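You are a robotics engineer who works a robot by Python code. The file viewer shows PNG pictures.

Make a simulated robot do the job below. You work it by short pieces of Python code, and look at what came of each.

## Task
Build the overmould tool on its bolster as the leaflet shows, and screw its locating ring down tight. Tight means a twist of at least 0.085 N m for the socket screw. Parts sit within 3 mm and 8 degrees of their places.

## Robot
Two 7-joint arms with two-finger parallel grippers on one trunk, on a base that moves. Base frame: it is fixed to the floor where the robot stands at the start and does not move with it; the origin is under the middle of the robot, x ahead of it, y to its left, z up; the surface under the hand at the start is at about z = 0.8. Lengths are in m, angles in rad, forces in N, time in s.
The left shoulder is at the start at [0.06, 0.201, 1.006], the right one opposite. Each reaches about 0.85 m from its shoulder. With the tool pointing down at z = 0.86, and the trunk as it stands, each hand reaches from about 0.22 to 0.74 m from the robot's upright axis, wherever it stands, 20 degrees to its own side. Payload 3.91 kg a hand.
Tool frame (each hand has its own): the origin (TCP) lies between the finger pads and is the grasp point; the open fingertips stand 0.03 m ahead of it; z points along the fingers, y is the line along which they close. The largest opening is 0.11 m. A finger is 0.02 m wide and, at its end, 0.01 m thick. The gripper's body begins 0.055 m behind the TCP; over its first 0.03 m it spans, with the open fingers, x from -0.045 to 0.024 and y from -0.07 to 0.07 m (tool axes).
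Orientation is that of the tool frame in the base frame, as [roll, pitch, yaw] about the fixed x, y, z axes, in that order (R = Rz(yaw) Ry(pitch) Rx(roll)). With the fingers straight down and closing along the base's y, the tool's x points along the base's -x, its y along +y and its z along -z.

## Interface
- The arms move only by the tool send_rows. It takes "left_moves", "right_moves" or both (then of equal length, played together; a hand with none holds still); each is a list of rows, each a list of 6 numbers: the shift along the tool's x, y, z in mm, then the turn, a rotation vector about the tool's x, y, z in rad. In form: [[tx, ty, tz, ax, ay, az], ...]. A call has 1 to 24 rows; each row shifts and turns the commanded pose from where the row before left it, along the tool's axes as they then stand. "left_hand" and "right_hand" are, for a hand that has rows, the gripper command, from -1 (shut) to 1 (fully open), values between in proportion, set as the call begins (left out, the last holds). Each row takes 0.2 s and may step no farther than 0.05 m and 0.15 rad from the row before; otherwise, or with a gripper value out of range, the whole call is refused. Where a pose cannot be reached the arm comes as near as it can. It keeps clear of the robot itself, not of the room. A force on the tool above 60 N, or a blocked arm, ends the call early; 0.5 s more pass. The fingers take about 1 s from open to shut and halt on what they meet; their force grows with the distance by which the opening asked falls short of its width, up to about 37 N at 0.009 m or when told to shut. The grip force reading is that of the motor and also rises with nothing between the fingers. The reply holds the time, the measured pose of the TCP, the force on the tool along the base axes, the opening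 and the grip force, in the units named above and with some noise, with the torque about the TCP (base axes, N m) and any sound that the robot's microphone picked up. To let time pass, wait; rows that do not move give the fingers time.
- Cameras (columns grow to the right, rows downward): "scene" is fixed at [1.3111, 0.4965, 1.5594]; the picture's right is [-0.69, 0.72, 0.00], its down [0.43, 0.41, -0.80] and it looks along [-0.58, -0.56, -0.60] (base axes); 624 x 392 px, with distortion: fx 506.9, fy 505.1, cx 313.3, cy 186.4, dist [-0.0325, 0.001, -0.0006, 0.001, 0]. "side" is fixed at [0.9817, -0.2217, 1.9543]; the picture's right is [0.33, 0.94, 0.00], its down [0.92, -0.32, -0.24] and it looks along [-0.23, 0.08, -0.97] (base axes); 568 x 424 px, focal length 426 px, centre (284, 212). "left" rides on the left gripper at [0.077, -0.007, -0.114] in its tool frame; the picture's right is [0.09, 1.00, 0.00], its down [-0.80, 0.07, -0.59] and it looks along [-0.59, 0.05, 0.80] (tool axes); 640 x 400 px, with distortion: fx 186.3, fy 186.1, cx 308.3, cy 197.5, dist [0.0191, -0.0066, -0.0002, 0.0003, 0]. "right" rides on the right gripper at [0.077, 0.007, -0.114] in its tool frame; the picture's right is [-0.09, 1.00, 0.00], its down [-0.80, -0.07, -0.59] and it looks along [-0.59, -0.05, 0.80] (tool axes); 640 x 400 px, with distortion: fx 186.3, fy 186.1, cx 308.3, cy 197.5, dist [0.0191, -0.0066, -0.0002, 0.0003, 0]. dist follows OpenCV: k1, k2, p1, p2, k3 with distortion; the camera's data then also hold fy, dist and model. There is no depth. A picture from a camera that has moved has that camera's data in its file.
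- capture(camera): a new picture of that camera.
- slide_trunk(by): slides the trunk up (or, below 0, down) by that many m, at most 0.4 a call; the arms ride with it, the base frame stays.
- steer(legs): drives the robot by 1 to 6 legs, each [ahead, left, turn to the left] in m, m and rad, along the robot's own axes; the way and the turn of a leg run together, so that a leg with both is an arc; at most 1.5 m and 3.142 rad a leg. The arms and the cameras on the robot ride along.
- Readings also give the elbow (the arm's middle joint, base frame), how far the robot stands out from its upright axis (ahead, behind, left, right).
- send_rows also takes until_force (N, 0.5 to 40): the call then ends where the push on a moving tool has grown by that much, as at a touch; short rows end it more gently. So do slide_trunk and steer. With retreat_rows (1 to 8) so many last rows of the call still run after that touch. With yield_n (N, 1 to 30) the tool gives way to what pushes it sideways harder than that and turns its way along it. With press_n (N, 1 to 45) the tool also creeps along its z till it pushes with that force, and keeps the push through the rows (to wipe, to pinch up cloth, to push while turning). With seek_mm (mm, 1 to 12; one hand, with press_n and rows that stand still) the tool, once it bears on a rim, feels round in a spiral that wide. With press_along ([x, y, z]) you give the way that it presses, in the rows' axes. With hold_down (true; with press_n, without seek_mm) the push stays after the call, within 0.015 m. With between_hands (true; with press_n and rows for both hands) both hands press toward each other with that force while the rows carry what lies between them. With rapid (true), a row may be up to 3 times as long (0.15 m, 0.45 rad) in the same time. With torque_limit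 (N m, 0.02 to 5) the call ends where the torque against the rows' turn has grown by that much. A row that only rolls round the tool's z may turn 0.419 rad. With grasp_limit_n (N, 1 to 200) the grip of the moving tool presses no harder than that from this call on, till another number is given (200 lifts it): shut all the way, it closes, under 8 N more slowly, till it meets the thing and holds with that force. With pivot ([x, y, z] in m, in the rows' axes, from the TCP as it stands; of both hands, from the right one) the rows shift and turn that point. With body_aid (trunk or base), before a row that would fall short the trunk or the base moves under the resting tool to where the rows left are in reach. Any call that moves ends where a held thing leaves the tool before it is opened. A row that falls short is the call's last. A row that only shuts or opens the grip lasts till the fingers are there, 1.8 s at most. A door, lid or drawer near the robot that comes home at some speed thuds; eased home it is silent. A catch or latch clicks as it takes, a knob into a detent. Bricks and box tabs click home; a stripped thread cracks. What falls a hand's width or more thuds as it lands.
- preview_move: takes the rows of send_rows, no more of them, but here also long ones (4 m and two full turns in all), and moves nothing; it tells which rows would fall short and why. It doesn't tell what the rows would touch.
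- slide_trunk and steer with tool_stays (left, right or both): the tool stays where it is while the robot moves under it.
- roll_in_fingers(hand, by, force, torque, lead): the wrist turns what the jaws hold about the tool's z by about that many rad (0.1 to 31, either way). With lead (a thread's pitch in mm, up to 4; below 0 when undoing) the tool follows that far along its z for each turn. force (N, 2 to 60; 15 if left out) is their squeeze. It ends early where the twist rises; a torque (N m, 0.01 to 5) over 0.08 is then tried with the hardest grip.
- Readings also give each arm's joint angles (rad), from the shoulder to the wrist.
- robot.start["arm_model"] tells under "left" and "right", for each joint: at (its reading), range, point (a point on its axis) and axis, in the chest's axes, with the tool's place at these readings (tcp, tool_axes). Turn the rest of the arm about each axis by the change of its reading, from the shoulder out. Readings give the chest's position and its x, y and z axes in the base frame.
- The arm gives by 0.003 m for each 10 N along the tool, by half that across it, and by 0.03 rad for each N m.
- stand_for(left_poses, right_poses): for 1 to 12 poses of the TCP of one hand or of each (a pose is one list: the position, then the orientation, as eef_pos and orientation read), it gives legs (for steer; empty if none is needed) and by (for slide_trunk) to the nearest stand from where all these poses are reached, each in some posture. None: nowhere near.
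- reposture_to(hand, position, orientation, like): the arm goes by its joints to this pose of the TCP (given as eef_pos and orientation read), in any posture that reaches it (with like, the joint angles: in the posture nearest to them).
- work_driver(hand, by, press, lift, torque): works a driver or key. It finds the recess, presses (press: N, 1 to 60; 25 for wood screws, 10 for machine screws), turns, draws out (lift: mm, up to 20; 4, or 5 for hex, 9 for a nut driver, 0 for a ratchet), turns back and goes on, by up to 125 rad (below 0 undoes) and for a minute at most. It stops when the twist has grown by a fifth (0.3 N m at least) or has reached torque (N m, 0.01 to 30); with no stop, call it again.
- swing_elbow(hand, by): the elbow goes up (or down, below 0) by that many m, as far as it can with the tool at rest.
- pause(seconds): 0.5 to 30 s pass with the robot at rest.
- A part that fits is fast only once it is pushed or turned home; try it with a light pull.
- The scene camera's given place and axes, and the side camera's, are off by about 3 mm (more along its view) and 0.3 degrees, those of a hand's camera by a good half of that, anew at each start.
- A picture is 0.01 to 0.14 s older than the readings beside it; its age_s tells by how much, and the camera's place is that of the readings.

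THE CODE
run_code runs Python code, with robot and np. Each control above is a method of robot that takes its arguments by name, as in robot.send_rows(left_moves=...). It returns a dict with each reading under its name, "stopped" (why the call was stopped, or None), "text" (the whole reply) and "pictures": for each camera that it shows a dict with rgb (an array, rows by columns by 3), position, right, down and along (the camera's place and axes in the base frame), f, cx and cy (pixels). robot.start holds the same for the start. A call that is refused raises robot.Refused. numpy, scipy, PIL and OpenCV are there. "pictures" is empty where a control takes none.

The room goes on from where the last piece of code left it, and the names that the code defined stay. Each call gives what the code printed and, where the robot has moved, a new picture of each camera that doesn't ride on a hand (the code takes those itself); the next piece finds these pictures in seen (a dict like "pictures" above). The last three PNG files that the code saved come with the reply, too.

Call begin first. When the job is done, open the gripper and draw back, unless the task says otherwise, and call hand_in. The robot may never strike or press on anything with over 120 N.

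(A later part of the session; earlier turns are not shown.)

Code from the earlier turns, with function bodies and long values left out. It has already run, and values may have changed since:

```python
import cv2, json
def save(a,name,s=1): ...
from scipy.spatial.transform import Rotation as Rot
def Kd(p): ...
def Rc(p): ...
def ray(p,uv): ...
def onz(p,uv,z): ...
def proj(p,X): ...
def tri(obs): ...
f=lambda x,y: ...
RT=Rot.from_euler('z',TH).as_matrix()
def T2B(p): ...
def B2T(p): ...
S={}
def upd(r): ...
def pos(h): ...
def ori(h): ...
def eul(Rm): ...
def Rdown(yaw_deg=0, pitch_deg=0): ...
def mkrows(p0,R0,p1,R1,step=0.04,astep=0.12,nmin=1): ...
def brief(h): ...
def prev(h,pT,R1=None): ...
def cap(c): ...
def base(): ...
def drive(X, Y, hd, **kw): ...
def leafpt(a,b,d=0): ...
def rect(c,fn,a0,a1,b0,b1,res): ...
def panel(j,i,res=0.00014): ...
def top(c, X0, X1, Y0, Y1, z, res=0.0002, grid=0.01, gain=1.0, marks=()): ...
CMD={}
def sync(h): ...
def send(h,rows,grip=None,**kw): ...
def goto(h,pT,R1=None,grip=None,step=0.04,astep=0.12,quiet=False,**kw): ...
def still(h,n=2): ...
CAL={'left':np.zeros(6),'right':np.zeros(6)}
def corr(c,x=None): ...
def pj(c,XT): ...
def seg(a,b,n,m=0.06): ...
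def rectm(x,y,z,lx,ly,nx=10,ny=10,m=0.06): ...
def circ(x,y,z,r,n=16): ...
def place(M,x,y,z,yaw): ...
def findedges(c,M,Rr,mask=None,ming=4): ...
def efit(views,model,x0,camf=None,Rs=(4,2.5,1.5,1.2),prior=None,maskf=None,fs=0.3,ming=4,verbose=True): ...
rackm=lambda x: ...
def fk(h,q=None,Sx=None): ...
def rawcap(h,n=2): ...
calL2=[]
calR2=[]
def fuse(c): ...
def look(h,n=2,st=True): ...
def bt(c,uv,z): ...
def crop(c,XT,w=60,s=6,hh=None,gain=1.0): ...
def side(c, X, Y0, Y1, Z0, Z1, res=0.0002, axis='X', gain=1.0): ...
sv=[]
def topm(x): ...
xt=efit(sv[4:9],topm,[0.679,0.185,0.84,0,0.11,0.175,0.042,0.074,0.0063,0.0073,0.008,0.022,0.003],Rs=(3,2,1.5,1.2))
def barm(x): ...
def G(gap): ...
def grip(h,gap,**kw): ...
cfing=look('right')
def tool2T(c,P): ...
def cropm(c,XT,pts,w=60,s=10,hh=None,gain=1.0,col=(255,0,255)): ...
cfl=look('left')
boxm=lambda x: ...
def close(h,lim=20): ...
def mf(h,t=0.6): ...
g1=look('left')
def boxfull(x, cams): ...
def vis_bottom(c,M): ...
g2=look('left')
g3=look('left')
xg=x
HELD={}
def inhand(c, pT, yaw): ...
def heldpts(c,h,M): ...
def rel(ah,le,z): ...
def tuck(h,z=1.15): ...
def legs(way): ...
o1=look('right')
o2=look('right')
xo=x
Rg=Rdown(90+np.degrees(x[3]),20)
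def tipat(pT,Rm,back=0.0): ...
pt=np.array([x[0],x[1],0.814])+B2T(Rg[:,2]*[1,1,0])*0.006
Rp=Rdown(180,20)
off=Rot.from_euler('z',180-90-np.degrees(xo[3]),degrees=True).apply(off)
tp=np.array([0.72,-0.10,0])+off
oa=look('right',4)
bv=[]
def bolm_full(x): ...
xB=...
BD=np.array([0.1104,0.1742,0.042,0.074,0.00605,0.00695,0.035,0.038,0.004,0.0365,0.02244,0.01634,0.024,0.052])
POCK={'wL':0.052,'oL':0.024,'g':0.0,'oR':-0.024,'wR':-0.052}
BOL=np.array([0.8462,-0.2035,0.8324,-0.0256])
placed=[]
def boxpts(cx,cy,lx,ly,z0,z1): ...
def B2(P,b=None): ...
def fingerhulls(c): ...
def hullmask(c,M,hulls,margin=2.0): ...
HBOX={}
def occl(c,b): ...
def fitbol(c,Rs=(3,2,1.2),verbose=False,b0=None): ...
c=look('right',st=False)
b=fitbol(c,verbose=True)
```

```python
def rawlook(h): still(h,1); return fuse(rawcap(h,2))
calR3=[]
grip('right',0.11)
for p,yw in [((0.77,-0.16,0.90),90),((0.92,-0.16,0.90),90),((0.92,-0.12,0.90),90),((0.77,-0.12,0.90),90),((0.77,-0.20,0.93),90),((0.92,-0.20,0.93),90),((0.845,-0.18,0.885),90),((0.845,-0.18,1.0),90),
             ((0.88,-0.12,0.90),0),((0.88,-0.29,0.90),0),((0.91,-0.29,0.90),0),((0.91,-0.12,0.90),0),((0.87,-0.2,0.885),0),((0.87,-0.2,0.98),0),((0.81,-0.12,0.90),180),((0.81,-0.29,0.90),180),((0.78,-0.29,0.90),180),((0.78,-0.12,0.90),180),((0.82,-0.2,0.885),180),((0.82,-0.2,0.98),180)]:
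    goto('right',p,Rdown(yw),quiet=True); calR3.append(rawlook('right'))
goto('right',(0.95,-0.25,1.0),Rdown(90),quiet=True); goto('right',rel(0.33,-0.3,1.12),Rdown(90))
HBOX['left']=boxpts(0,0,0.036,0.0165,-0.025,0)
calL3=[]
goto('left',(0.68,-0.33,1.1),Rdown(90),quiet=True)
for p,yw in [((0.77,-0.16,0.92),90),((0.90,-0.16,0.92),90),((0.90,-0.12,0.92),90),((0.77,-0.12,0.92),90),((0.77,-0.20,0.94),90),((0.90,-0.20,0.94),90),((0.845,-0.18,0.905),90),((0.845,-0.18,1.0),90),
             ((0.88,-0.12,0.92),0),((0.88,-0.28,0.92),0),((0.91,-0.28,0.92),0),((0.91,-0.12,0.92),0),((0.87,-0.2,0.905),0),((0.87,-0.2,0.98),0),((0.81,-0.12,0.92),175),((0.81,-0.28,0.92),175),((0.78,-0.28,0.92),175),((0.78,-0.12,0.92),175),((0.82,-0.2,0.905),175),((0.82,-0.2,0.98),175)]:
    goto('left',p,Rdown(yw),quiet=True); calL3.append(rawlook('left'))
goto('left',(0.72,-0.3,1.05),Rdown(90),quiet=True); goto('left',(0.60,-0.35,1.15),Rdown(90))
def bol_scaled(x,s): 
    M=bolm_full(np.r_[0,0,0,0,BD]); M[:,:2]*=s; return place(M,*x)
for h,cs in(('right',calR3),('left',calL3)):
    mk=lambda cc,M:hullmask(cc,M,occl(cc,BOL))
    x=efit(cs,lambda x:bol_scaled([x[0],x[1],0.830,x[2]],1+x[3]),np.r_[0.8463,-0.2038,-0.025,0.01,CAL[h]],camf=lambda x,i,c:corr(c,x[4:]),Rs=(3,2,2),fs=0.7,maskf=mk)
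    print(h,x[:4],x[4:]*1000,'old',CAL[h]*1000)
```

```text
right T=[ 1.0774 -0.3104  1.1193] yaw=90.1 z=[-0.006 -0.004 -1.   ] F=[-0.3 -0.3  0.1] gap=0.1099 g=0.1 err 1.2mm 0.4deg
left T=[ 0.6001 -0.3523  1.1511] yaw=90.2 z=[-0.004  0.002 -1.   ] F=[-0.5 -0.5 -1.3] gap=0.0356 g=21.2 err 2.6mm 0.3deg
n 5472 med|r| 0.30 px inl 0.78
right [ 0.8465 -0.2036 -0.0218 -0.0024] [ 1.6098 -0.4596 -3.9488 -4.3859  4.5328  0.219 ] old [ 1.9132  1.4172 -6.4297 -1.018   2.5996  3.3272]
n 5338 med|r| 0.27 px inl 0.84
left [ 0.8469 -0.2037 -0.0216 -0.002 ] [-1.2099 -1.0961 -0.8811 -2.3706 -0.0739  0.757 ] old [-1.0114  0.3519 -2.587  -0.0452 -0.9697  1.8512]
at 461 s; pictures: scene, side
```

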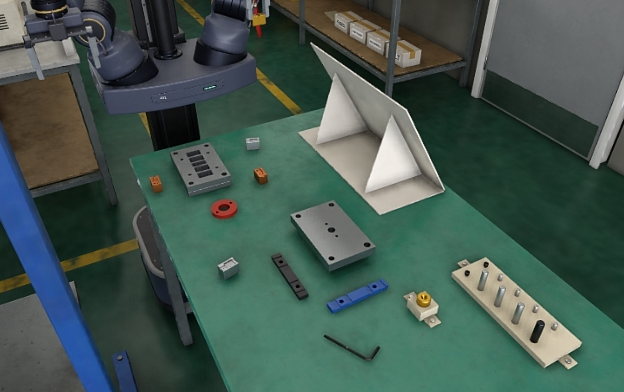

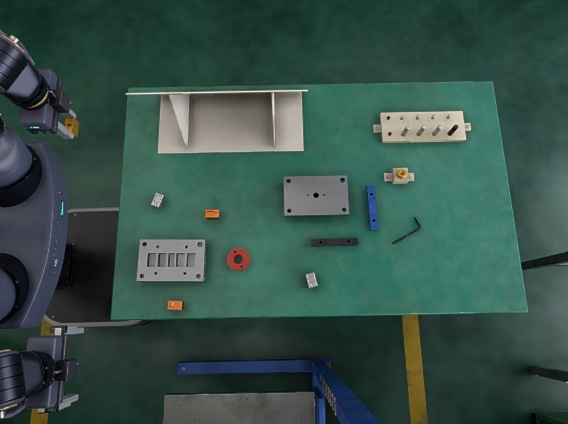

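```python
OLDCAL={k:v.copy() for k,v in CAL.items()}
def recorr(c,old=OLDCAL):
    # undo the old correction, apply the present one
    h=c['h']; x=old[h]; R0=Rc(c)@Rot.from_rotvec(x[3:]).as_matrix().T; d=dict(c); d.pop('h'); d['hand']=h
    d['position']=c['position']-R0@x[:3]; d['right'],d['down'],d['along']=R0.T
    return corr(d)
for h,cs,cr in(('right',calR3,calR2),('left',calL3,calL2)):
    cr=[fuse(c) for c in cr]; nb=len(bolm_full(np.r_[0,0,0,0,BD]))
    def model(x): return np.vstack([bol_scaled([x[0],x[1],0.830,x[2]],1),rackm(x[9:15])])
    def mk(cc,M):
        m=np.zeros(len(M),bool)
        if B2T(cc['position'])[1]<0.2: m[:nb]=hullmask(cc,M[:nb],occl(cc,BOL))
        else: m[nb:]=True
        return m
    x=efit(cs+cr,model,np.r_[0.8465,-0.2037,-0.023,CAL[h]+[0,-0.0015,0.002,-0.002,0,0],0.4696,0.505,0.812,-0.002,0.0905,0.2405],camf=lambda x,i,c:corr(c,x[3:9]),Rs=(3,2,2),fs=0.7,maskf=mk)
    print(h,x[:3],x[3:9]*1000,x[9:]*1000); CAL[h]=x[3:9]
    e=np.array([fitbol(corr(c)) for c in cs]); print(e.mean(0),e.std(0)*1000)
BOL=np.array([0.8466,-0.2037,0.830,-0.0225])
x=efit([recorr(c) for c in (g1,g2,g3)],lambda x:boxfull(x,0),xg,maskf=vis_bottom,Rs=(3,2,1.5,1.2)); print('gold',x*1000)
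x=efit([recorr(c) for c in (o1,o2)],lambda x:boxfull(x,0),xo,maskf=vis_bottom,Rs=(3,2,1.5,1.2)); print('orange',x*1000)
sv=[recorr(c) for c in sv]
xt=efit(sv[4:9],topm,xt,Rs=(3,2,1.5,1.2)); print('top',xt*1000)
ims=[]
for c in (recorr(cfl),recorr(cfing)):
    P=[(0.01,y,0.03) for y in np.linspace(-0.01,0.01,5)]+[(0.01,0,z) for z in np.linspace(-0.02,0.03,6)]
    ims.append(cropm(c,tool2T(c,(0.01,0,0.015))[0],tool2T(c,P),50,10,gain=1.8))
save(np.hstack(ims),'r.png')
```

```text
n 7428 med|r| 0.30 px inl 0.78
right [ 0.8465 -0.2036 -0.0221] [ 1.5556 -0.0873 -4.0686 -2.7673  4.6607  0.8506] [469.342  505.0218 812.8479  -0.3232  89.8787 239.3987]
[ 0.8465 -0.2036  0.8298 -0.0224] [0.3172 0.4766 0.5583 0.4987]
n 6808 med|r| 0.27 px inl 0.83
left [ 0.8469 -0.2037 -0.0217] [-1.3136 -0.7272 -0.9272 -0.7585  0.289   1.1076] [469.6722 505.0349 811.9624  -0.0028  90.3734 240.3723]
[ 0.8468 -0.2037  0.8297 -0.0214] [0.482  0.3488 0.4478 0.5073]
n 160 med|r| 0.15 px inl 0.94
gold [550.1512 299.1413 824.1589 269.0198  35.5391  16.4428]
n 112 med|r| 0.27 px inl 0.92
orange [ 429.5852 -304.1425  824.625   134.5092   36.0857   22.8104]
n 664 med|r| 0.21 px inl 0.93
top [679.1311 185.1577 838.206    0.0689 109.936  173.8459  41.8696  73.9749   6.0965   7.067    7.9902  21.9379   2.8212]
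at 461 s; pictures: r.png
```

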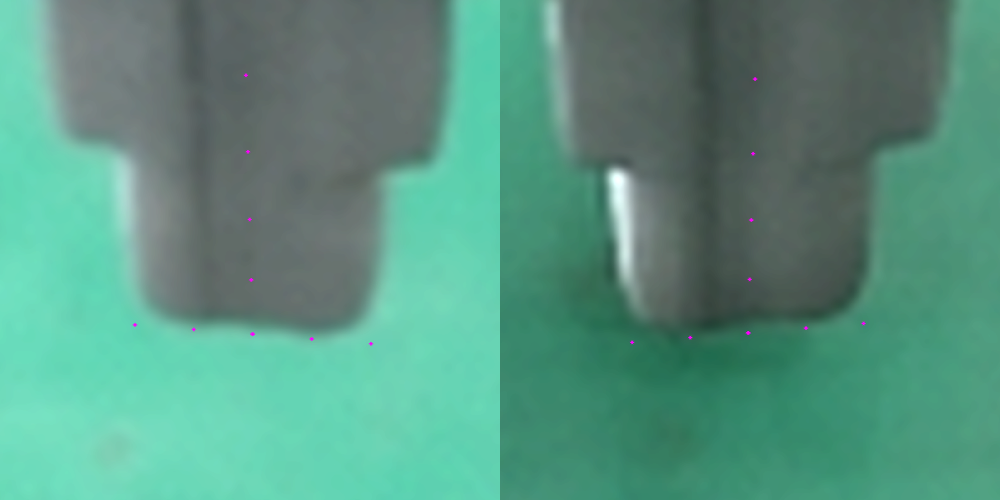

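```python
IH=0.024
def insm(x,w=0.0225): return boxfull(np.r_[x[:2],0.8+IH,x[2],0.0362,w],0)
def fitins(c,x0,w=0.0225,Rs=(4,2.5,1.2),verbose=True):
    return efit([c],lambda x:insm(x,w),x0,maskf=lambda cc,M:vis_bottom(cc,M)&hullmask(cc,M,fingerhulls(cc),1.0),Rs=Rs,verbose=verbose)
def pick_insert(h,x0,toolyaw_off=90,w=0.0225,depth=0.007):
    HELD[h]=None
    Rg=Rdown(np.degrees(x0[2])+toolyaw_off)
    goto(h,(x0[0],x0[1],0.90),Rg,grip=G(0.054),quiet=True)
    goto(h,(x0[0],x0[1],0.868),quiet=True); c=look(h)
    x=fitins(c,x0,w); print('seen at',x,'moved',(x-x0)*1000)
    assert np.linalg.norm((x-x0)[:2])<0.004 and abs(x[2]-x0[2])<0.08
    Rg=Rdown(np.degrees(x[2])+toolyaw_off)
    goto(h,(x[0],x[1],0.866),Rg,quiet=True)
    r=goto(h,(x[0],x[1],0.8+IH+0.03-depth),step=0.006,until_force=5); assert not r['stopped']
    close(h,30); c=look(h); x=fitins(c,x,w)
    HELD[h]=inhand(c,(x[0],x[1],0.8+IH),x[2]); HBOX[h]=boxpts(0,0,0.036,w,-IH,0); print('in hand',HELD[h][0]*1000,np.degrees(np.arctan2(HELD[h][1][0,0],HELD[h][1][1,0])))
    goto(h,(x[0],x[1],0.91),step=0.02,quiet=True)
    return c
def heldpose(c,h):
    t,Rm=HELD[h]; Rw=RT.T@c['tR']@Rm
    return tool2T(c,t)[0],np.arctan2(Rw[1,0],Rw[0,0]),Rw
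def wrap(a): return (a+np.pi)%(2*np.pi)-np.pi
def aimerr(h,loc,yaw,fit=None,st=True):
    # loc: wanted place of the held part's origin in the bolster frame
    c=look(h,st=st); b=(fit or fitbol)(c); p,yw,Rw=heldpose(c,h)
    e=B2(loc,b)[0]-p; ey=0 if yaw is None else wrap(b[3]+yaw-yw)
    return e,ey,c,b
def shift(h,d,dyaw=0,**kw):
    if h not in CMD: sync(h)
    p0,R0=CMD[h]; R1=Rot.from_euler('z',dyaw).as_matrix()@R0
    return send(h,mkrows(p0,R0,p0+T2B(d),R1,kw.pop('step',0.04),0.12),**kw)
def coarse(h,loc,yaw,b=None,tilt=True):
    b=BOL if b is None else b; t,Rm=HELD[h]
    Rt=Rot.from_euler('z',b[3]+yaw).as_matrix()@Rm.T   # tool in the table frame
    return B2(loc,b)[0]-Rt@t, RT@Rt
def servo(h,loc,yaw,tol=0.00025,ztol=0.0008,n=8,fit=None):
    for i in range(n):
        e,ey,c,b=aimerr(h,loc,yaw,fit); print('  err mm',(e*1000).round(2),'yaw',round(np.degrees(ey),2))
        if np.abs(e[:2]).max()<tol and abs(e[2])<ztol and abs(ey)<0.005: break
        if np.abs(e).max()>0.008: raise RuntimeError('far off')
        shift(h,e*(0.9 if i<2 else 0.7),ey*0.9); still(h,1)
    return e,c,b
c0=pick_insert('right',np.array([0.722,-0.0995,np.radians(-90)]))
loc=np.array([0,POCK['oL'],IH])
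p,Rw=coarse('right',loc+[0,0,0.03],0); goto('right',p,Rw)
p,Rw=coarse('right',loc+[0,0,0.004],0); goto('right',p,Rw,quiet=True)
e,c,b=servo('right',loc+[0,0,0.002],0)
ins_out=np.vstack([rectm(0,0,0,0.036,0.022),rectm(0,0,-IH,0.036,0.022)])
save(np.hstack([cropm(c0,heldpose(c0,'right')[0],heldpts(c0,'right',ins_out),90,8),cropm(c,heldpose(c,'right')[0],np.vstack([heldpts(c,'right',ins_out),bolm_full(np.r_[b,BD])[:,:3]]),90,8)]),'r.png')
```

```text
n 56 med|r| 0.20 px inl 0.95
seen at [ 0.7226 -0.0992 -1.5793] moved [ 0.5504  0.33   -8.4733]
right T=[ 0.7212 -0.1001  0.8475] yaw=-0.4 z=[-0.002 -0.005 -1.   ] F=[0.3 0.2 0.3] gap=0.0537 g=0.1 err 1.7mm 0.3deg
closed right T=[ 0.7198 -0.1003  0.8468] yaw=-0.3 z=[ 0.     0.003 -1.   ] F=[-0.5 -0.3 -1.1] gap=0.0358 g=29.2
n 42 med|r| 0.15 px inl 0.98
in hand [-1.8675  0.3246 22.9027] 179.62624261119907
right T=[ 0.8483 -0.1823  0.9058] yaw=89.4 z=[-0.004  0.    -1.   ] F=[ 0.2  0.6 -1.5] gap=0.0358 g=29.3 err 1.6mm 0.4deg
  err mm [-0.12 -0.26 -0.62] yaw -0.3
  err mm [-0.    0.04 -0.47] yaw -0.29
  err mm [ 0.05  0.52 -0.33] yaw 0.22
  err mm [ 0.67 -0.33 -0.23] yaw 0.2
  err mm [-0.57 -0.27 -0.12] yaw 0.22
  err mm [ 0.62 -0.31  0.09] yaw -0.3
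  err mm [0.78 0.17 0.12] yaw -0.3
  err mm [0.01 0.71 0.36] yaw 0.22
at 484 s; pictures: scene, side, r.png
```

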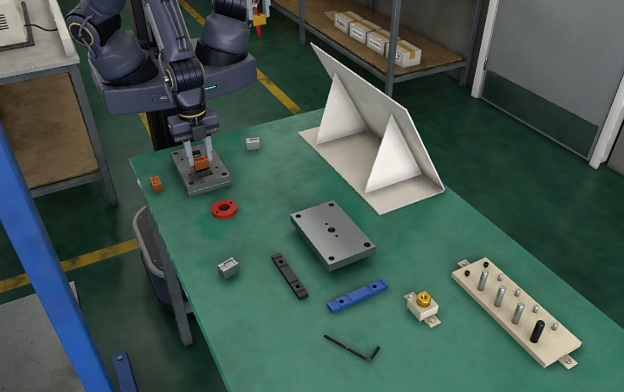

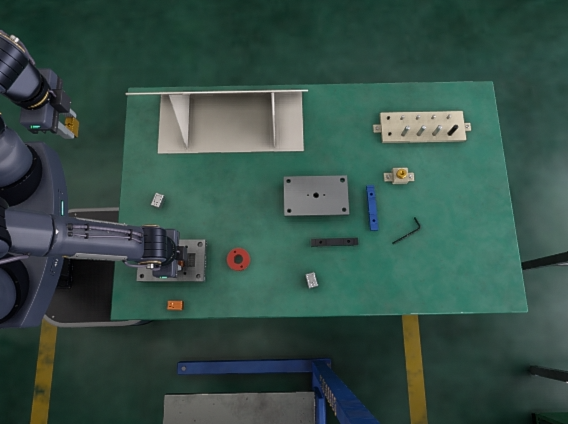

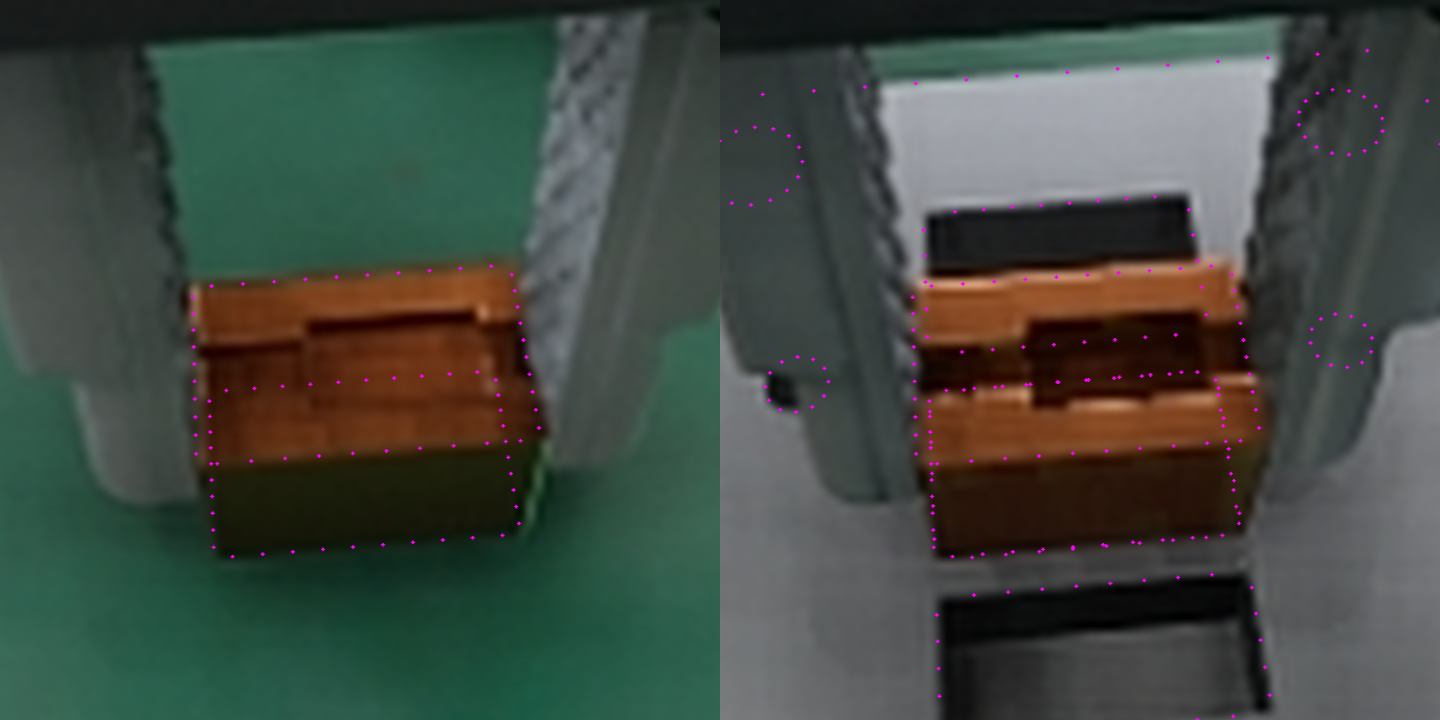

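```python
h='right'
shift(h,[0,0.0003,0])
r=shift(h,[0,0,-0.007],step=0.001,until_force=3); print(brief(h))
e,ey,c,b=aimerr(h,loc,0,st=False); print(e*1000,np.degrees(ey))
```

```text
STOPPED: stopped in row 5 (right hand): the force on the tool changed by as much as was asked; the commanded pose now lies on the row's line, as far along as the tool got
right T=[ 0.8471 -0.1812  0.8763] yaw=88.9 z=[-0.009  0.001 -1.   ] F=[ 0.3  1.7 -0.9] gap=0.0358 g=29.1
[-0.2557 -0.0515  0.5943] 0.15590392801941924
at 486 s; pictures: scene, side
```

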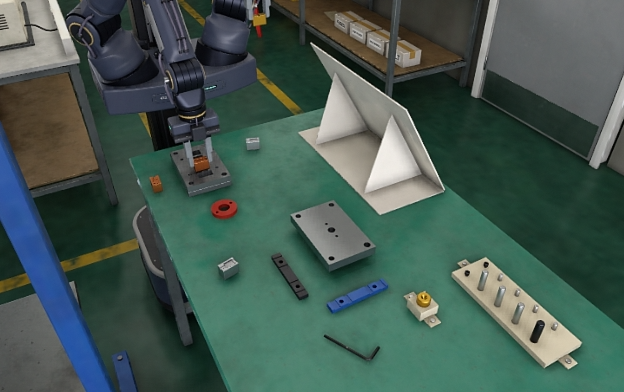

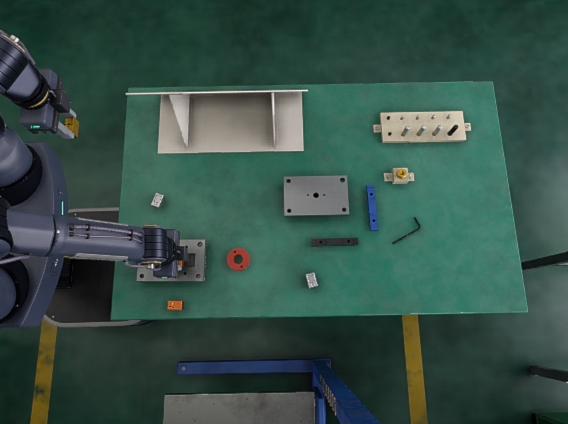

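```python
r=send(h,[[0]*6]*3,press_n=8,seek_mm=2); print(r['text'].split('left_eef_pos')[0]); print([l for l in r['text'].split('\n') if not l.startswith(('left','right','chest','robot','stands','trunk'))]); print(brief(h))
e,ey,c,b=aimerr(h,loc,0,st=False); print(e*1000,np.degrees(ey))
save(cropm(c,heldpose(c,'right')[0],np.vstack([heldpts(c,'right',ins_out)]),90,8),'r.png')
```

```text
t: 504.5

['t: 504.5', 'the right tool went since the first touch: [-0.0001, 0.0002, -0.0004]']
right T=[ 0.8469 -0.1806  0.8601] yaw=87.4 z=[-0.004 -0.002 -1.   ] F=[-1.8  4.7  6. ] gap=0.0358 g=29.2
[ 0.182  -0.9906 16.4091] 1.6422227389287092
at 505 s; pictures: scene, side, r.png
```

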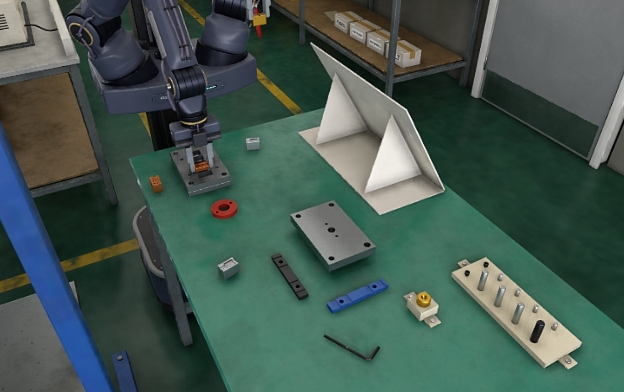

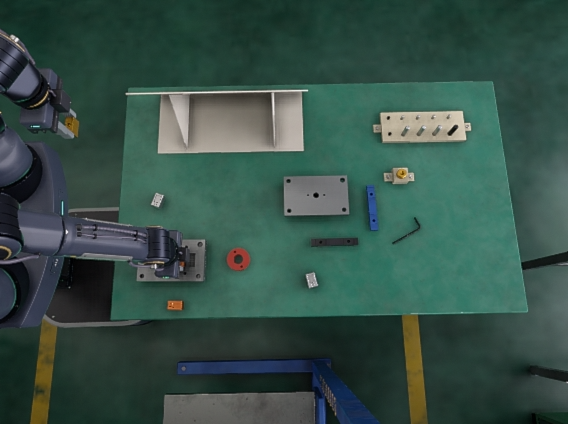

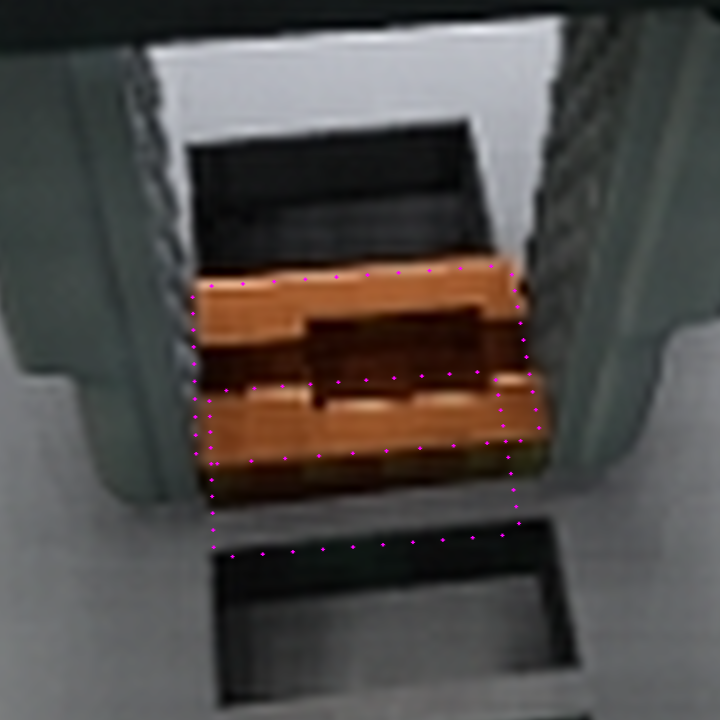

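```python
def release(h,gap,up=0.04):
    r=send(h,[[0]*6],G(gap)); still(h,1); HELD[h]=None
    sync(h); shift(h,[0,0,0.012],step=0.006); shift(h,[0,0,up-0.012],step=0.03)
release('right',0.046)
placed.append((0,POCK['oL'],0.036,0.022,0,0.008))
goto('right',(0.846,-0.15,0.89),Rdown(90),grip=G(0.08),quiet=True); c=look('right'); b=fitbol(c,verbose=True); print(b)
goto('right',(0.846,-0.21,0.89),quiet=True); c2=look('right'); b2=fitbol(c2,verbose=True); print(b2)
def seat(cs,bs,x0,lx,ly):
    # top face of a seated part, in the bolster frame, from several pictures
    def camf(x,i,c):
        d=dict(c); d['position']=c['position']+T2B(BOL[:3]-bs[i][:3]); return d
    bb=np.r_[BOL[:3],np.mean([b[3] for b in bs])]
    return efit(cs,lambda x:place(place(rectm(0,0,0,lx,ly,14,7,0.1),*x),*bb),x0,camf=camf,Rs=(2.5,1.5,1.2))
print(seat([c,c2],[b,b2],[0,0.024,0.008,0],0.0362,0.0225)*1000)
goto('right',(0.95,-0.15,0.92),quiet=True)
goto('right',(0.964,-0.14,0.885),quiet=True); co2=look('right',4)
goto('right',(0.80,-0.2,0.93),quiet=True)
goto('right',(0.676,-0.20,0.885),quiet=True); cw1=look('right',4)
save(np.hstack([top(co2,0.93,1.0,-0.23,-0.16,0.824,0.0001),top(cw1,0.64,0.71,-0.29,-0.22,0.824,0.0001)]),'t.png')
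save(top(c,0.78,0.91,-0.26,-0.11,0.838,0.00016),'t2.png')
```

```text
n 202 med|r| 0.10 px inl 0.99
[ 0.8467 -0.2033  0.8307 -0.0226]
n 203 med|r| 0.10 px inl 1.00
[ 0.8473 -0.2035  0.8294 -0.0241]
n 82 med|r| 0.13 px inl 0.93
[  0.1903  24.1159  10.1987 -14.1081]
right T=[ 0.9644 -0.1428  0.8808] yaw=89.8 z=[-0.002 -0.004 -1.   ] F=[-0.4 -0.3  0.1] gap=0.0806 g=0.0 err 5.0mm 0.3deg
right T=[ 0.8033 -0.2035  0.9271] yaw=89.8 z=[ 0.002 -0.002 -1.   ] F=[ 0.4  0.8 -0.3] gap=0.0806 g=0.0 err 5.6mm 0.3deg
at 516 s; pictures: scene, side, t.png, t2.png
```

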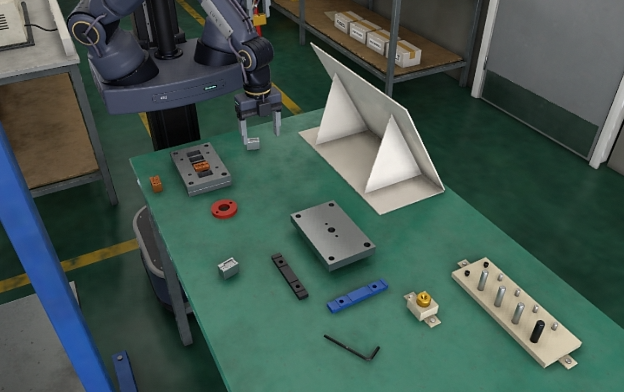

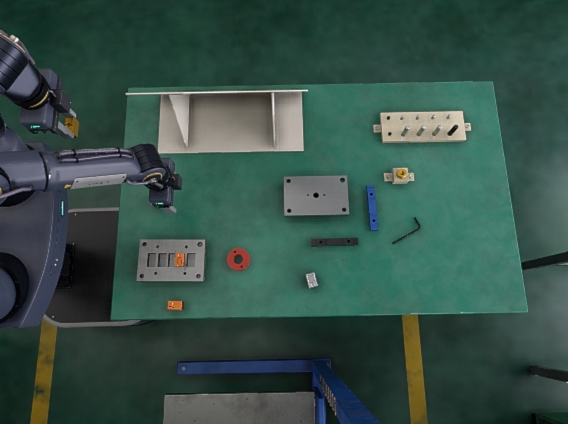

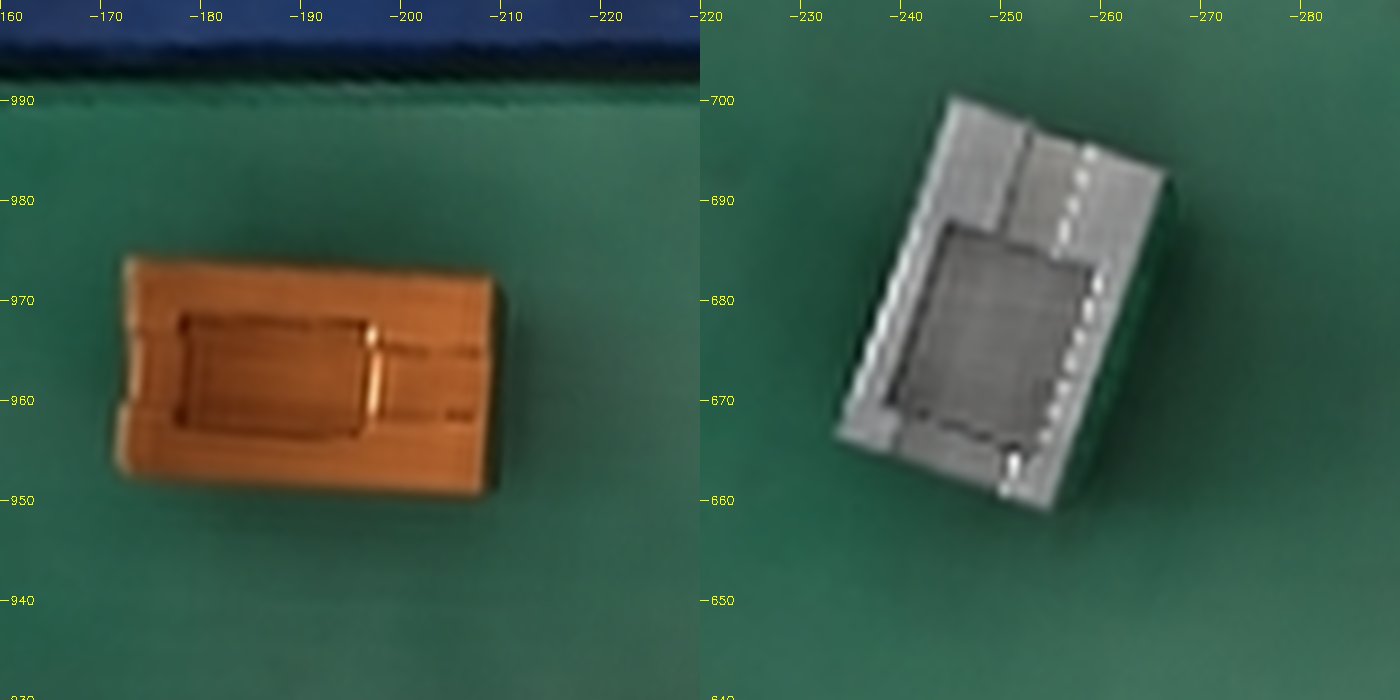

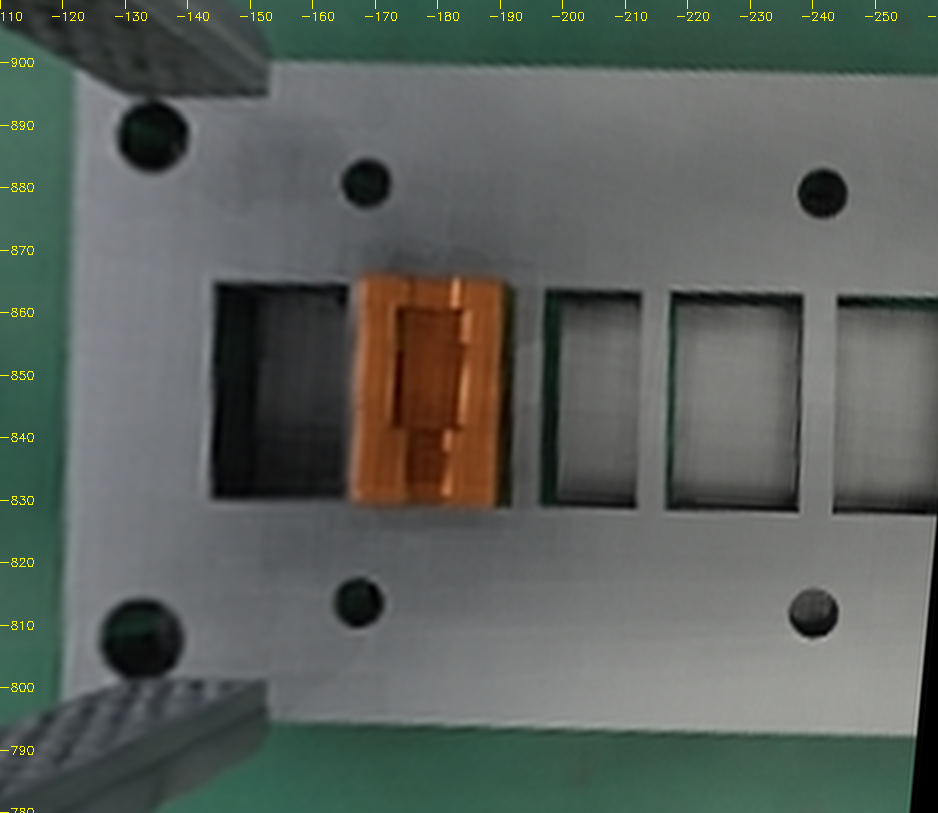

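```python
# pocket depth from far-wall floor edges
cs=[corr(c) for c in calR3[:8]]; 
for cc in cs[4:8]:
    bb=fitbol(cc)
    m=lambda d: place(np.vstack([seg((-0.012,y+0.0113,-d[0]),(0.012,y+0.0113,-d[0]),10) for y in(0.052,0.024)]),*bb)
    print('depth',efit([cc],m,[0.015],Rs=(2,1.2),verbose=False))
def push_home(h,loc,f=15,yaw=90):
    p=B2(loc)[0]
    goto(h,p+[0,0,0.03+0.03],Rdown(yaw+np.degrees(BOL[3])),grip=-1,quiet=True); goto(h,p+[0,0,0.03+0.008],quiet=True)
    r=goto(h,p+[0,0,0.03-0.006],step=0.0015,until_force=2.5,quiet=True)
    c=look(h,st=False); b=fitbol(c); z1=B2T(c['tp'])[2]-0.03-b[2]
    send(h,[[0]*6]*8,press_n=f); c=look(h,st=False); b=fitbol(c); z2=B2T(c['tp'])[2]-0.03-b[2]
    print('top at touch %.1f mm, under %d N %.1f mm'%(z1*1000,f,z2*1000),brief(h),[l for l in S['text'].split('\n') if 'sound' in l or 'heard' in l])
    sync(h); shift(h,[0,0,0.04])
goto('right',(0.78,-0.2,0.92),quiet=True)
push_home('right',(0,0.024,0.010))
```

```text
depth [0.0161]
depth [0.0161]
depth [0.016]
depth [0.0164]
STOPPED: stopped in row 8 (right hand): the force on the tool changed by as much as was asked; the commanded pose now lies on the row's line, as far along as the tool got
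right T=[ 0.8442 -0.178   0.8716] yaw=89.0 z=[-0.004  0.    -1.   ] F=[-0.  -0.3 -0.2] gap=0.0 g=29.0 err 8.3mm 0.3deg
top at touch 10.2 mm, under 15 N 10.0 mm right T=[ 0.844  -0.1779  0.8715] yaw=89.0 z=[-0.002  0.    -1.   ] F=[ 0.9 -1.4 15.8] gap=0.0 g=28.5 []
at 524 s; pictures: scene, side
```

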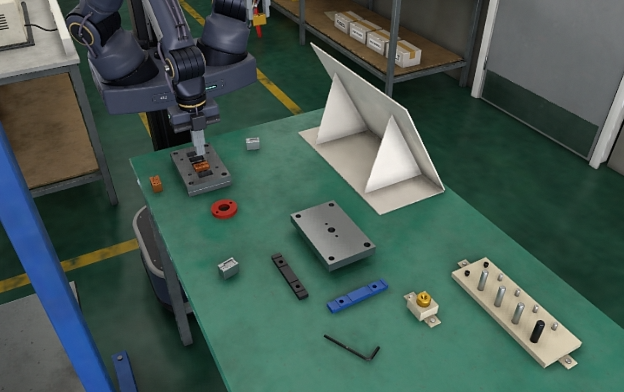

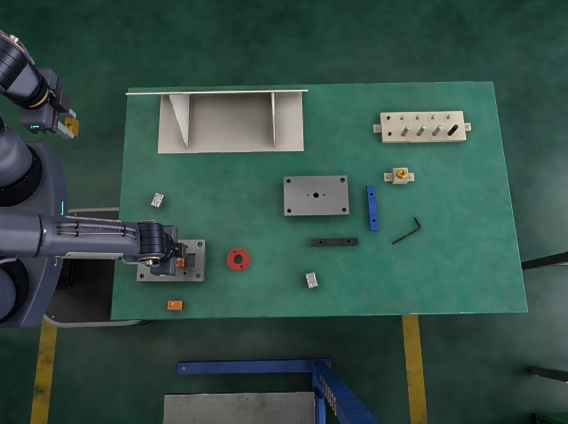

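```python
goto('right',(0.6795,-0.2505,0.90),Rdown(72),quiet=True)
goto('right',(0.6795,-0.2505,0.866),quiet=True)
r=goto('right',(0.6795,-0.2505,0.848),step=0.0015,until_force=2.5); c=look('right',st=False); print(B2T(c['tp']),B2T(fk('right')[0]))
shift('right',[0,0,0.04])
goto('right',(0.6795,-0.33,0.875),Rdown(72,35),grip=G(0.08)); c=look('right',4)
save(crop(c,(0.6795,-0.2505,0.813),70,12,gain=1.3),'r.png')
```

```text
STOPPED: stopped in row 9 (right hand): the force on the tool changed by as much as was asked; the commanded pose now lies on the row's line, as far along as the tool got
right T=[ 0.6815 -0.2503  0.8565] yaw=72.1 z=[ 0.005 -0.    -1.   ] F=[ 0.5  0.6 -0.6] gap=0.0 g=29.3 err 8.7mm 0.3deg
[ 0.6811 -0.2499  0.8564] [ 0.6813 -0.2508  0.8569]
right T=[ 0.6778 -0.3103  0.8781] yaw=71.6 z=[ 0.145  0.426 -0.893] F=[ 1.  -0.6  0.3] gap=0.0794 g=0.2 err 20.1mm 8.3deg
at 531 s; pictures: scene, side, r.png
```

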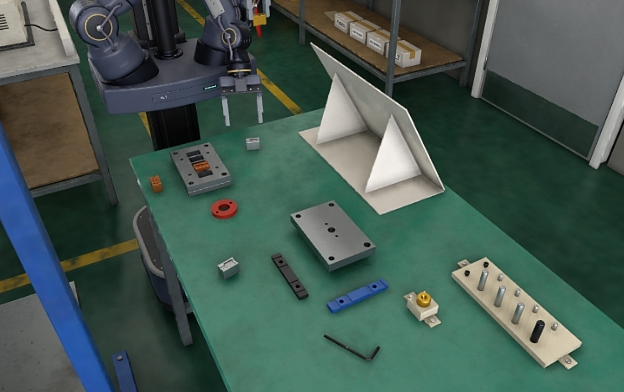

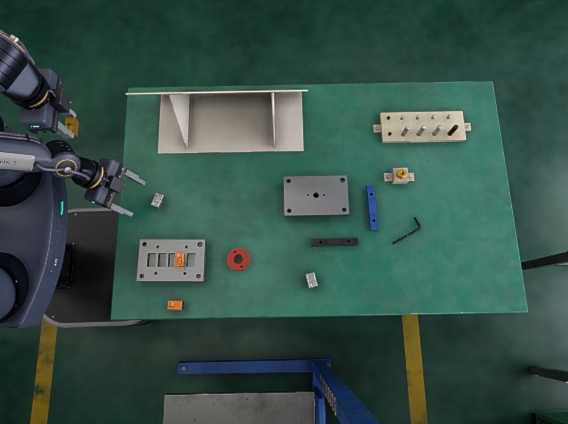

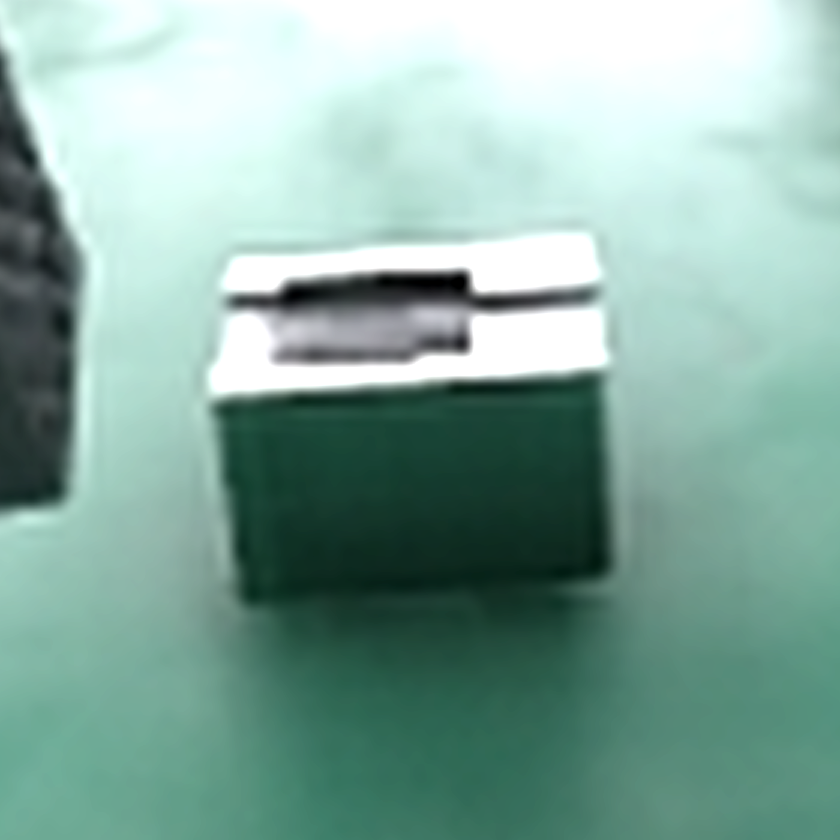

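```python
IH=0.026
placed[0]=(0,0.024,0.036,0.022,0,0.010)
def insm(x,w=0.0225): return boxm(np.r_[x[:2],0.8+IH,x[2],0.0362,w])
def fitins(c,x0,w=0.0225,Rs=(4,2.5,1.2),verbose=True):
    return efit([c],lambda x:insm(x,w),x0,maskf=lambda cc,M:hullmask(cc,M,fingerhulls(cc),0.0),Rs=Rs,verbose=verbose)
def extra(r): return [l for l in r['text'].split('\n') if not l.startswith(('left','right','chest','robot','stands','trunk','t:'))]
def servo(h,loc,yaw,tol=0.0003,n=5,fit=None,ytol=0.007):
    for i in range(n):
        e,ey,c,b=aimerr(h,loc,yaw,fit); print('  err mm',(e*1000).round(2),'yaw',round(np.degrees(ey),2))
        if np.abs(e[:2]).max()<tol and abs(e[2])<0.001 and abs(ey)<ytol: break
        if np.abs(e).max()>0.008: raise RuntimeError('far off')
        g=[0.9,0.6,0.5,0.4,0.4,0.4,0.4,0.4][i]
        shift(h,e*g,ey*g if abs(ey)>0.004 else 0); still(h,1)
    return e,c,b
def depthnow(h,loc,yaw,fit=None):
    e,ey,c,b=aimerr(h,loc,yaw,fit,st=False); print('  sunk %.1f mm, side'%(e[2]*1000),(e[:2]*1000).round(2),'yaw %.2f'%np.degrees(ey),'F',B2T(S[h+'_force']).round(1)); return e[2],c
def insert(h,loc,yaw,depth,fit=None,hover=0.002,press=10,seek=2,b=None):
    # loc: place of the held part's origin when its foot is level with the rim
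    loc=np.array(loc,float); yw=yaw
    if yaw is None: yw=wrap(heldpose(look(h),h)[1]-BOL[3])
    p,Rw=coarse(h,loc+[0,0,0.025],yw,b); goto(h,p,Rw,quiet=True)
    e,ey,c,bb=aimerr(h,loc+[0,0,0.025],yaw,fit); print('  high err',(e*1000).round(1)); assert np.abs(e).max()<0.006
    shift(h,e+[0,0,-0.025+hover+0.001],ey,step=0.012)
    servo(h,loc+[0,0,hover],yaw,fit=fit)
    r=shift(h,[0,0,-(hover+depth+0.002)],step=0.0015,until_force=5)
    d,c=depthnow(h,loc,yaw,fit)
    if d<depth-0.0012:
        r=send(h,[[0]*6]*6,press_n=6); d,c=depthnow(h,loc,yaw,fit)
        if d<0.002:
            r=send(h,[[0]*6]*3,press_n=8,seek_mm=seek); print(extra(r)); d,c=depthnow(h,loc,yaw,fit)
    if d>0.002:
        r=send(h,[[0]*6]*6,press_n=press); print(extra(r)); d,c=depthnow(h,loc,yaw,fit)
    return d,c
goto('right',(0.72,-0.25,0.93),Rdown(90),quiet=True); goto('right',(0.93,-0.19,0.93),Rdown(150),quiet=True)
pick_insert('right',np.array([0.9627,-0.1907,np.radians(86.4)]))
d,c=insert('right',(0,POCK['oR'],IH),0,0.016)
save(crop(c,heldpose(c,'right')[0],110,7),'r.png')
if d>0.0148:
    release('right',0.046); placed.append((0,POCK['oR'],0.036,0.022,0,0.010))
```

```text
n 40 med|r| 0.17 px inl 0.70
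seen at [ 0.9626 -0.1907  1.5168] moved [-0.1433 -0.0299  8.8003]
right T=[ 0.9644 -0.1905  0.8483] yaw=177.3 z=[-0.004 -0.    -1.   ] F=[-0.7  0.2 -0.2] gap=0.0535 g=0.0 err 2.0mm 0.4deg
closed right T=[ 0.9644 -0.1901  0.8486] yaw=177.2 z=[-0.004 -0.002 -1.   ] F=[ 1.3 -0.   1.6] gap=0.0352 g=28.7
n 23 med|r| 0.13 px inl 0.65
in hand [-0.9542 -0.1582 22.3354] 179.503736514825
  high err [-0.3 -1.  -1.2]
  err mm [-0.54  0.07 -1.41] yaw 0.14
  err mm [ 0.19 -0.31 -0.19] yaw 0.13
  err mm [-0.58  0.66 -0.16] yaw 0.11
  err mm [-0.86  0.29  0.8 ] yaw 0.11
  err mm [0.17 0.33 0.81] yaw 0.11
STOPPED: stopped in row 14 (right hand): the force on the tool changed by as much as was asked; the commanded pose now lies on the row's line, as far along as the tool got
  sunk 15.2 mm, side [-0.09  0.23] yaw 0.23 F [ 1.1  1.6 -0.7]
[]
  sunk 15.2 mm, side [0.04 0.21] yaw 0.22 F [1.6 1.3 6.8]
at 560 s; pictures: scene, side, r.png
```

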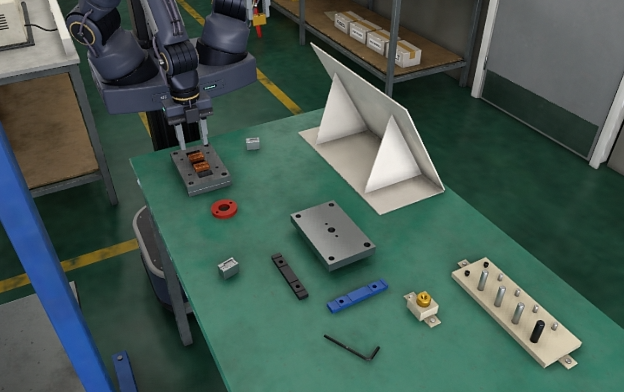

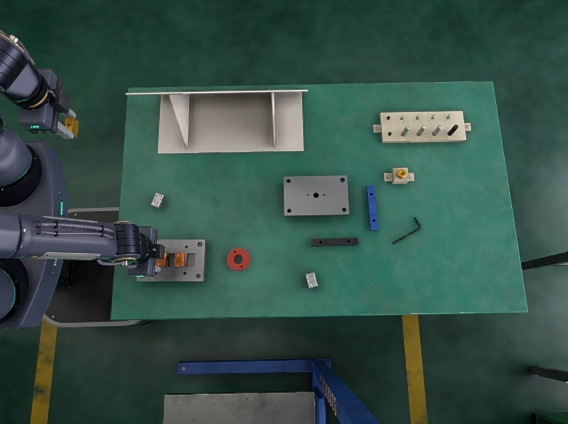

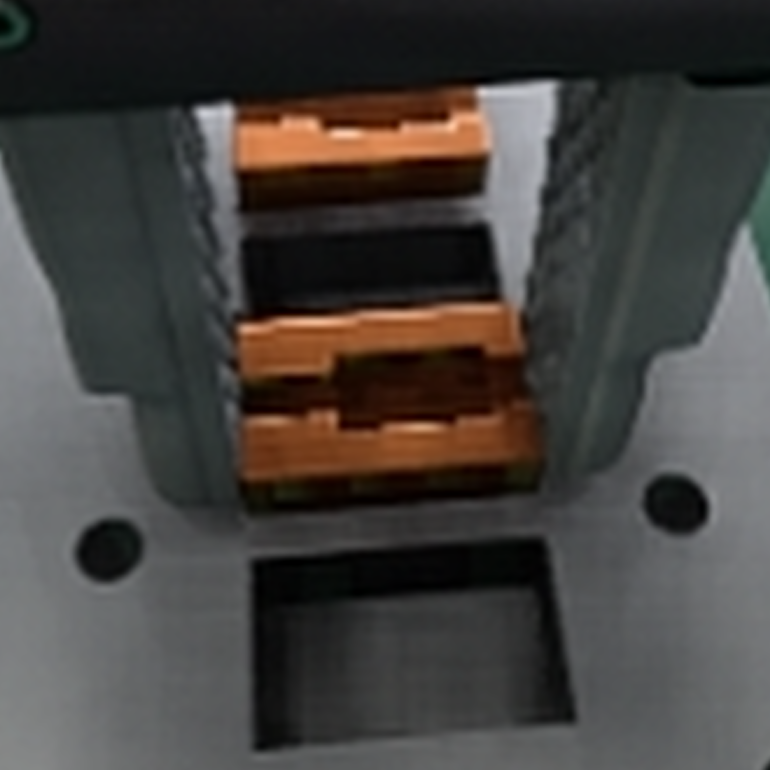

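```python
goto('right',(0.75,-0.23,0.93),Rdown(170),quiet=True)
r=prev('right',(0.6795,-0.2505,0.90),Rdown(251.5))
if 'every row' in r['text']:
    pick_insert('right',np.array([0.6795,-0.2505,np.radians(161.5)]))
    print(S['right_joint angles'])
    goto('right',(0.76,-0.25,0.92),Rdown(170),quiet=True)
    d,c=insert('right',(0,POCK['wR'],IH),0,0.016)
    save(crop(c,heldpose(c,'right')[0],110,7),'r.png')
    if d>0.0148:
        release('right',0.046); placed.append((0,POCK['wR'],0.036,0.022,0,0.010))
```

```text
every row is in reach
n 37 med|r| 0.26 px inl 0.89
seen at [ 0.6791 -0.2498  2.8056] moved [ -0.3522   0.668  -13.1349]
right T=[ 0.6785 -0.2508  0.8467] yaw=-109.0 z=[-0.002 -0.007 -1.   ] F=[-0.5  0.2  0.5] gap=0.0544 g=0.0 err 2.6mm 0.5deg
closed right T=[ 0.6785 -0.2506  0.8472] yaw=-108.9 z=[-0.008 -0.004 -1.   ] F=[-0.2 -0.6  2.6] gap=0.0354 g=29.0
n 28 med|r| 0.15 px inl 1.00
in hand [ 0.3588  0.1097 20.7611] 179.34382710026696
[-0.597, 1.028, 0.14, 1.62, -0.543, 0.805, -1.679]
  high err [-0.8  0.6  3.6]
  err mm [ 0.87  0.55 -0.43] yaw -0.12
  err mm [ 0.05 -0.71 -0.44] yaw -0.16
  err mm [-0.69  0.2  -0.35] yaw -0.12
  err mm [-0.54  0.7   0.76] yaw -0.13
  err mm [-0.84  0.23 -0.32] yaw -0.13
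STOPPED: stopped in row 5 (right hand): the force on the tool changed by as much as was asked; the commanded pose now lies on the row's line, as far along as the tool got
  sunk 1.3 mm, side [0.06 0.49] yaw -0.07 F [ 0.3 -1.  -0.6]
  sunk 8.0 mm, side [0.08 0.38] yaw 0.02 F [ 0.4 -2.9 -1.4]
[]
  sunk 16.0 mm, side [0.19 0.45] yaw 0.04 F [ 2.7 -3.8  8.6]
at 591 s; pictures: scene, side, r.png
```

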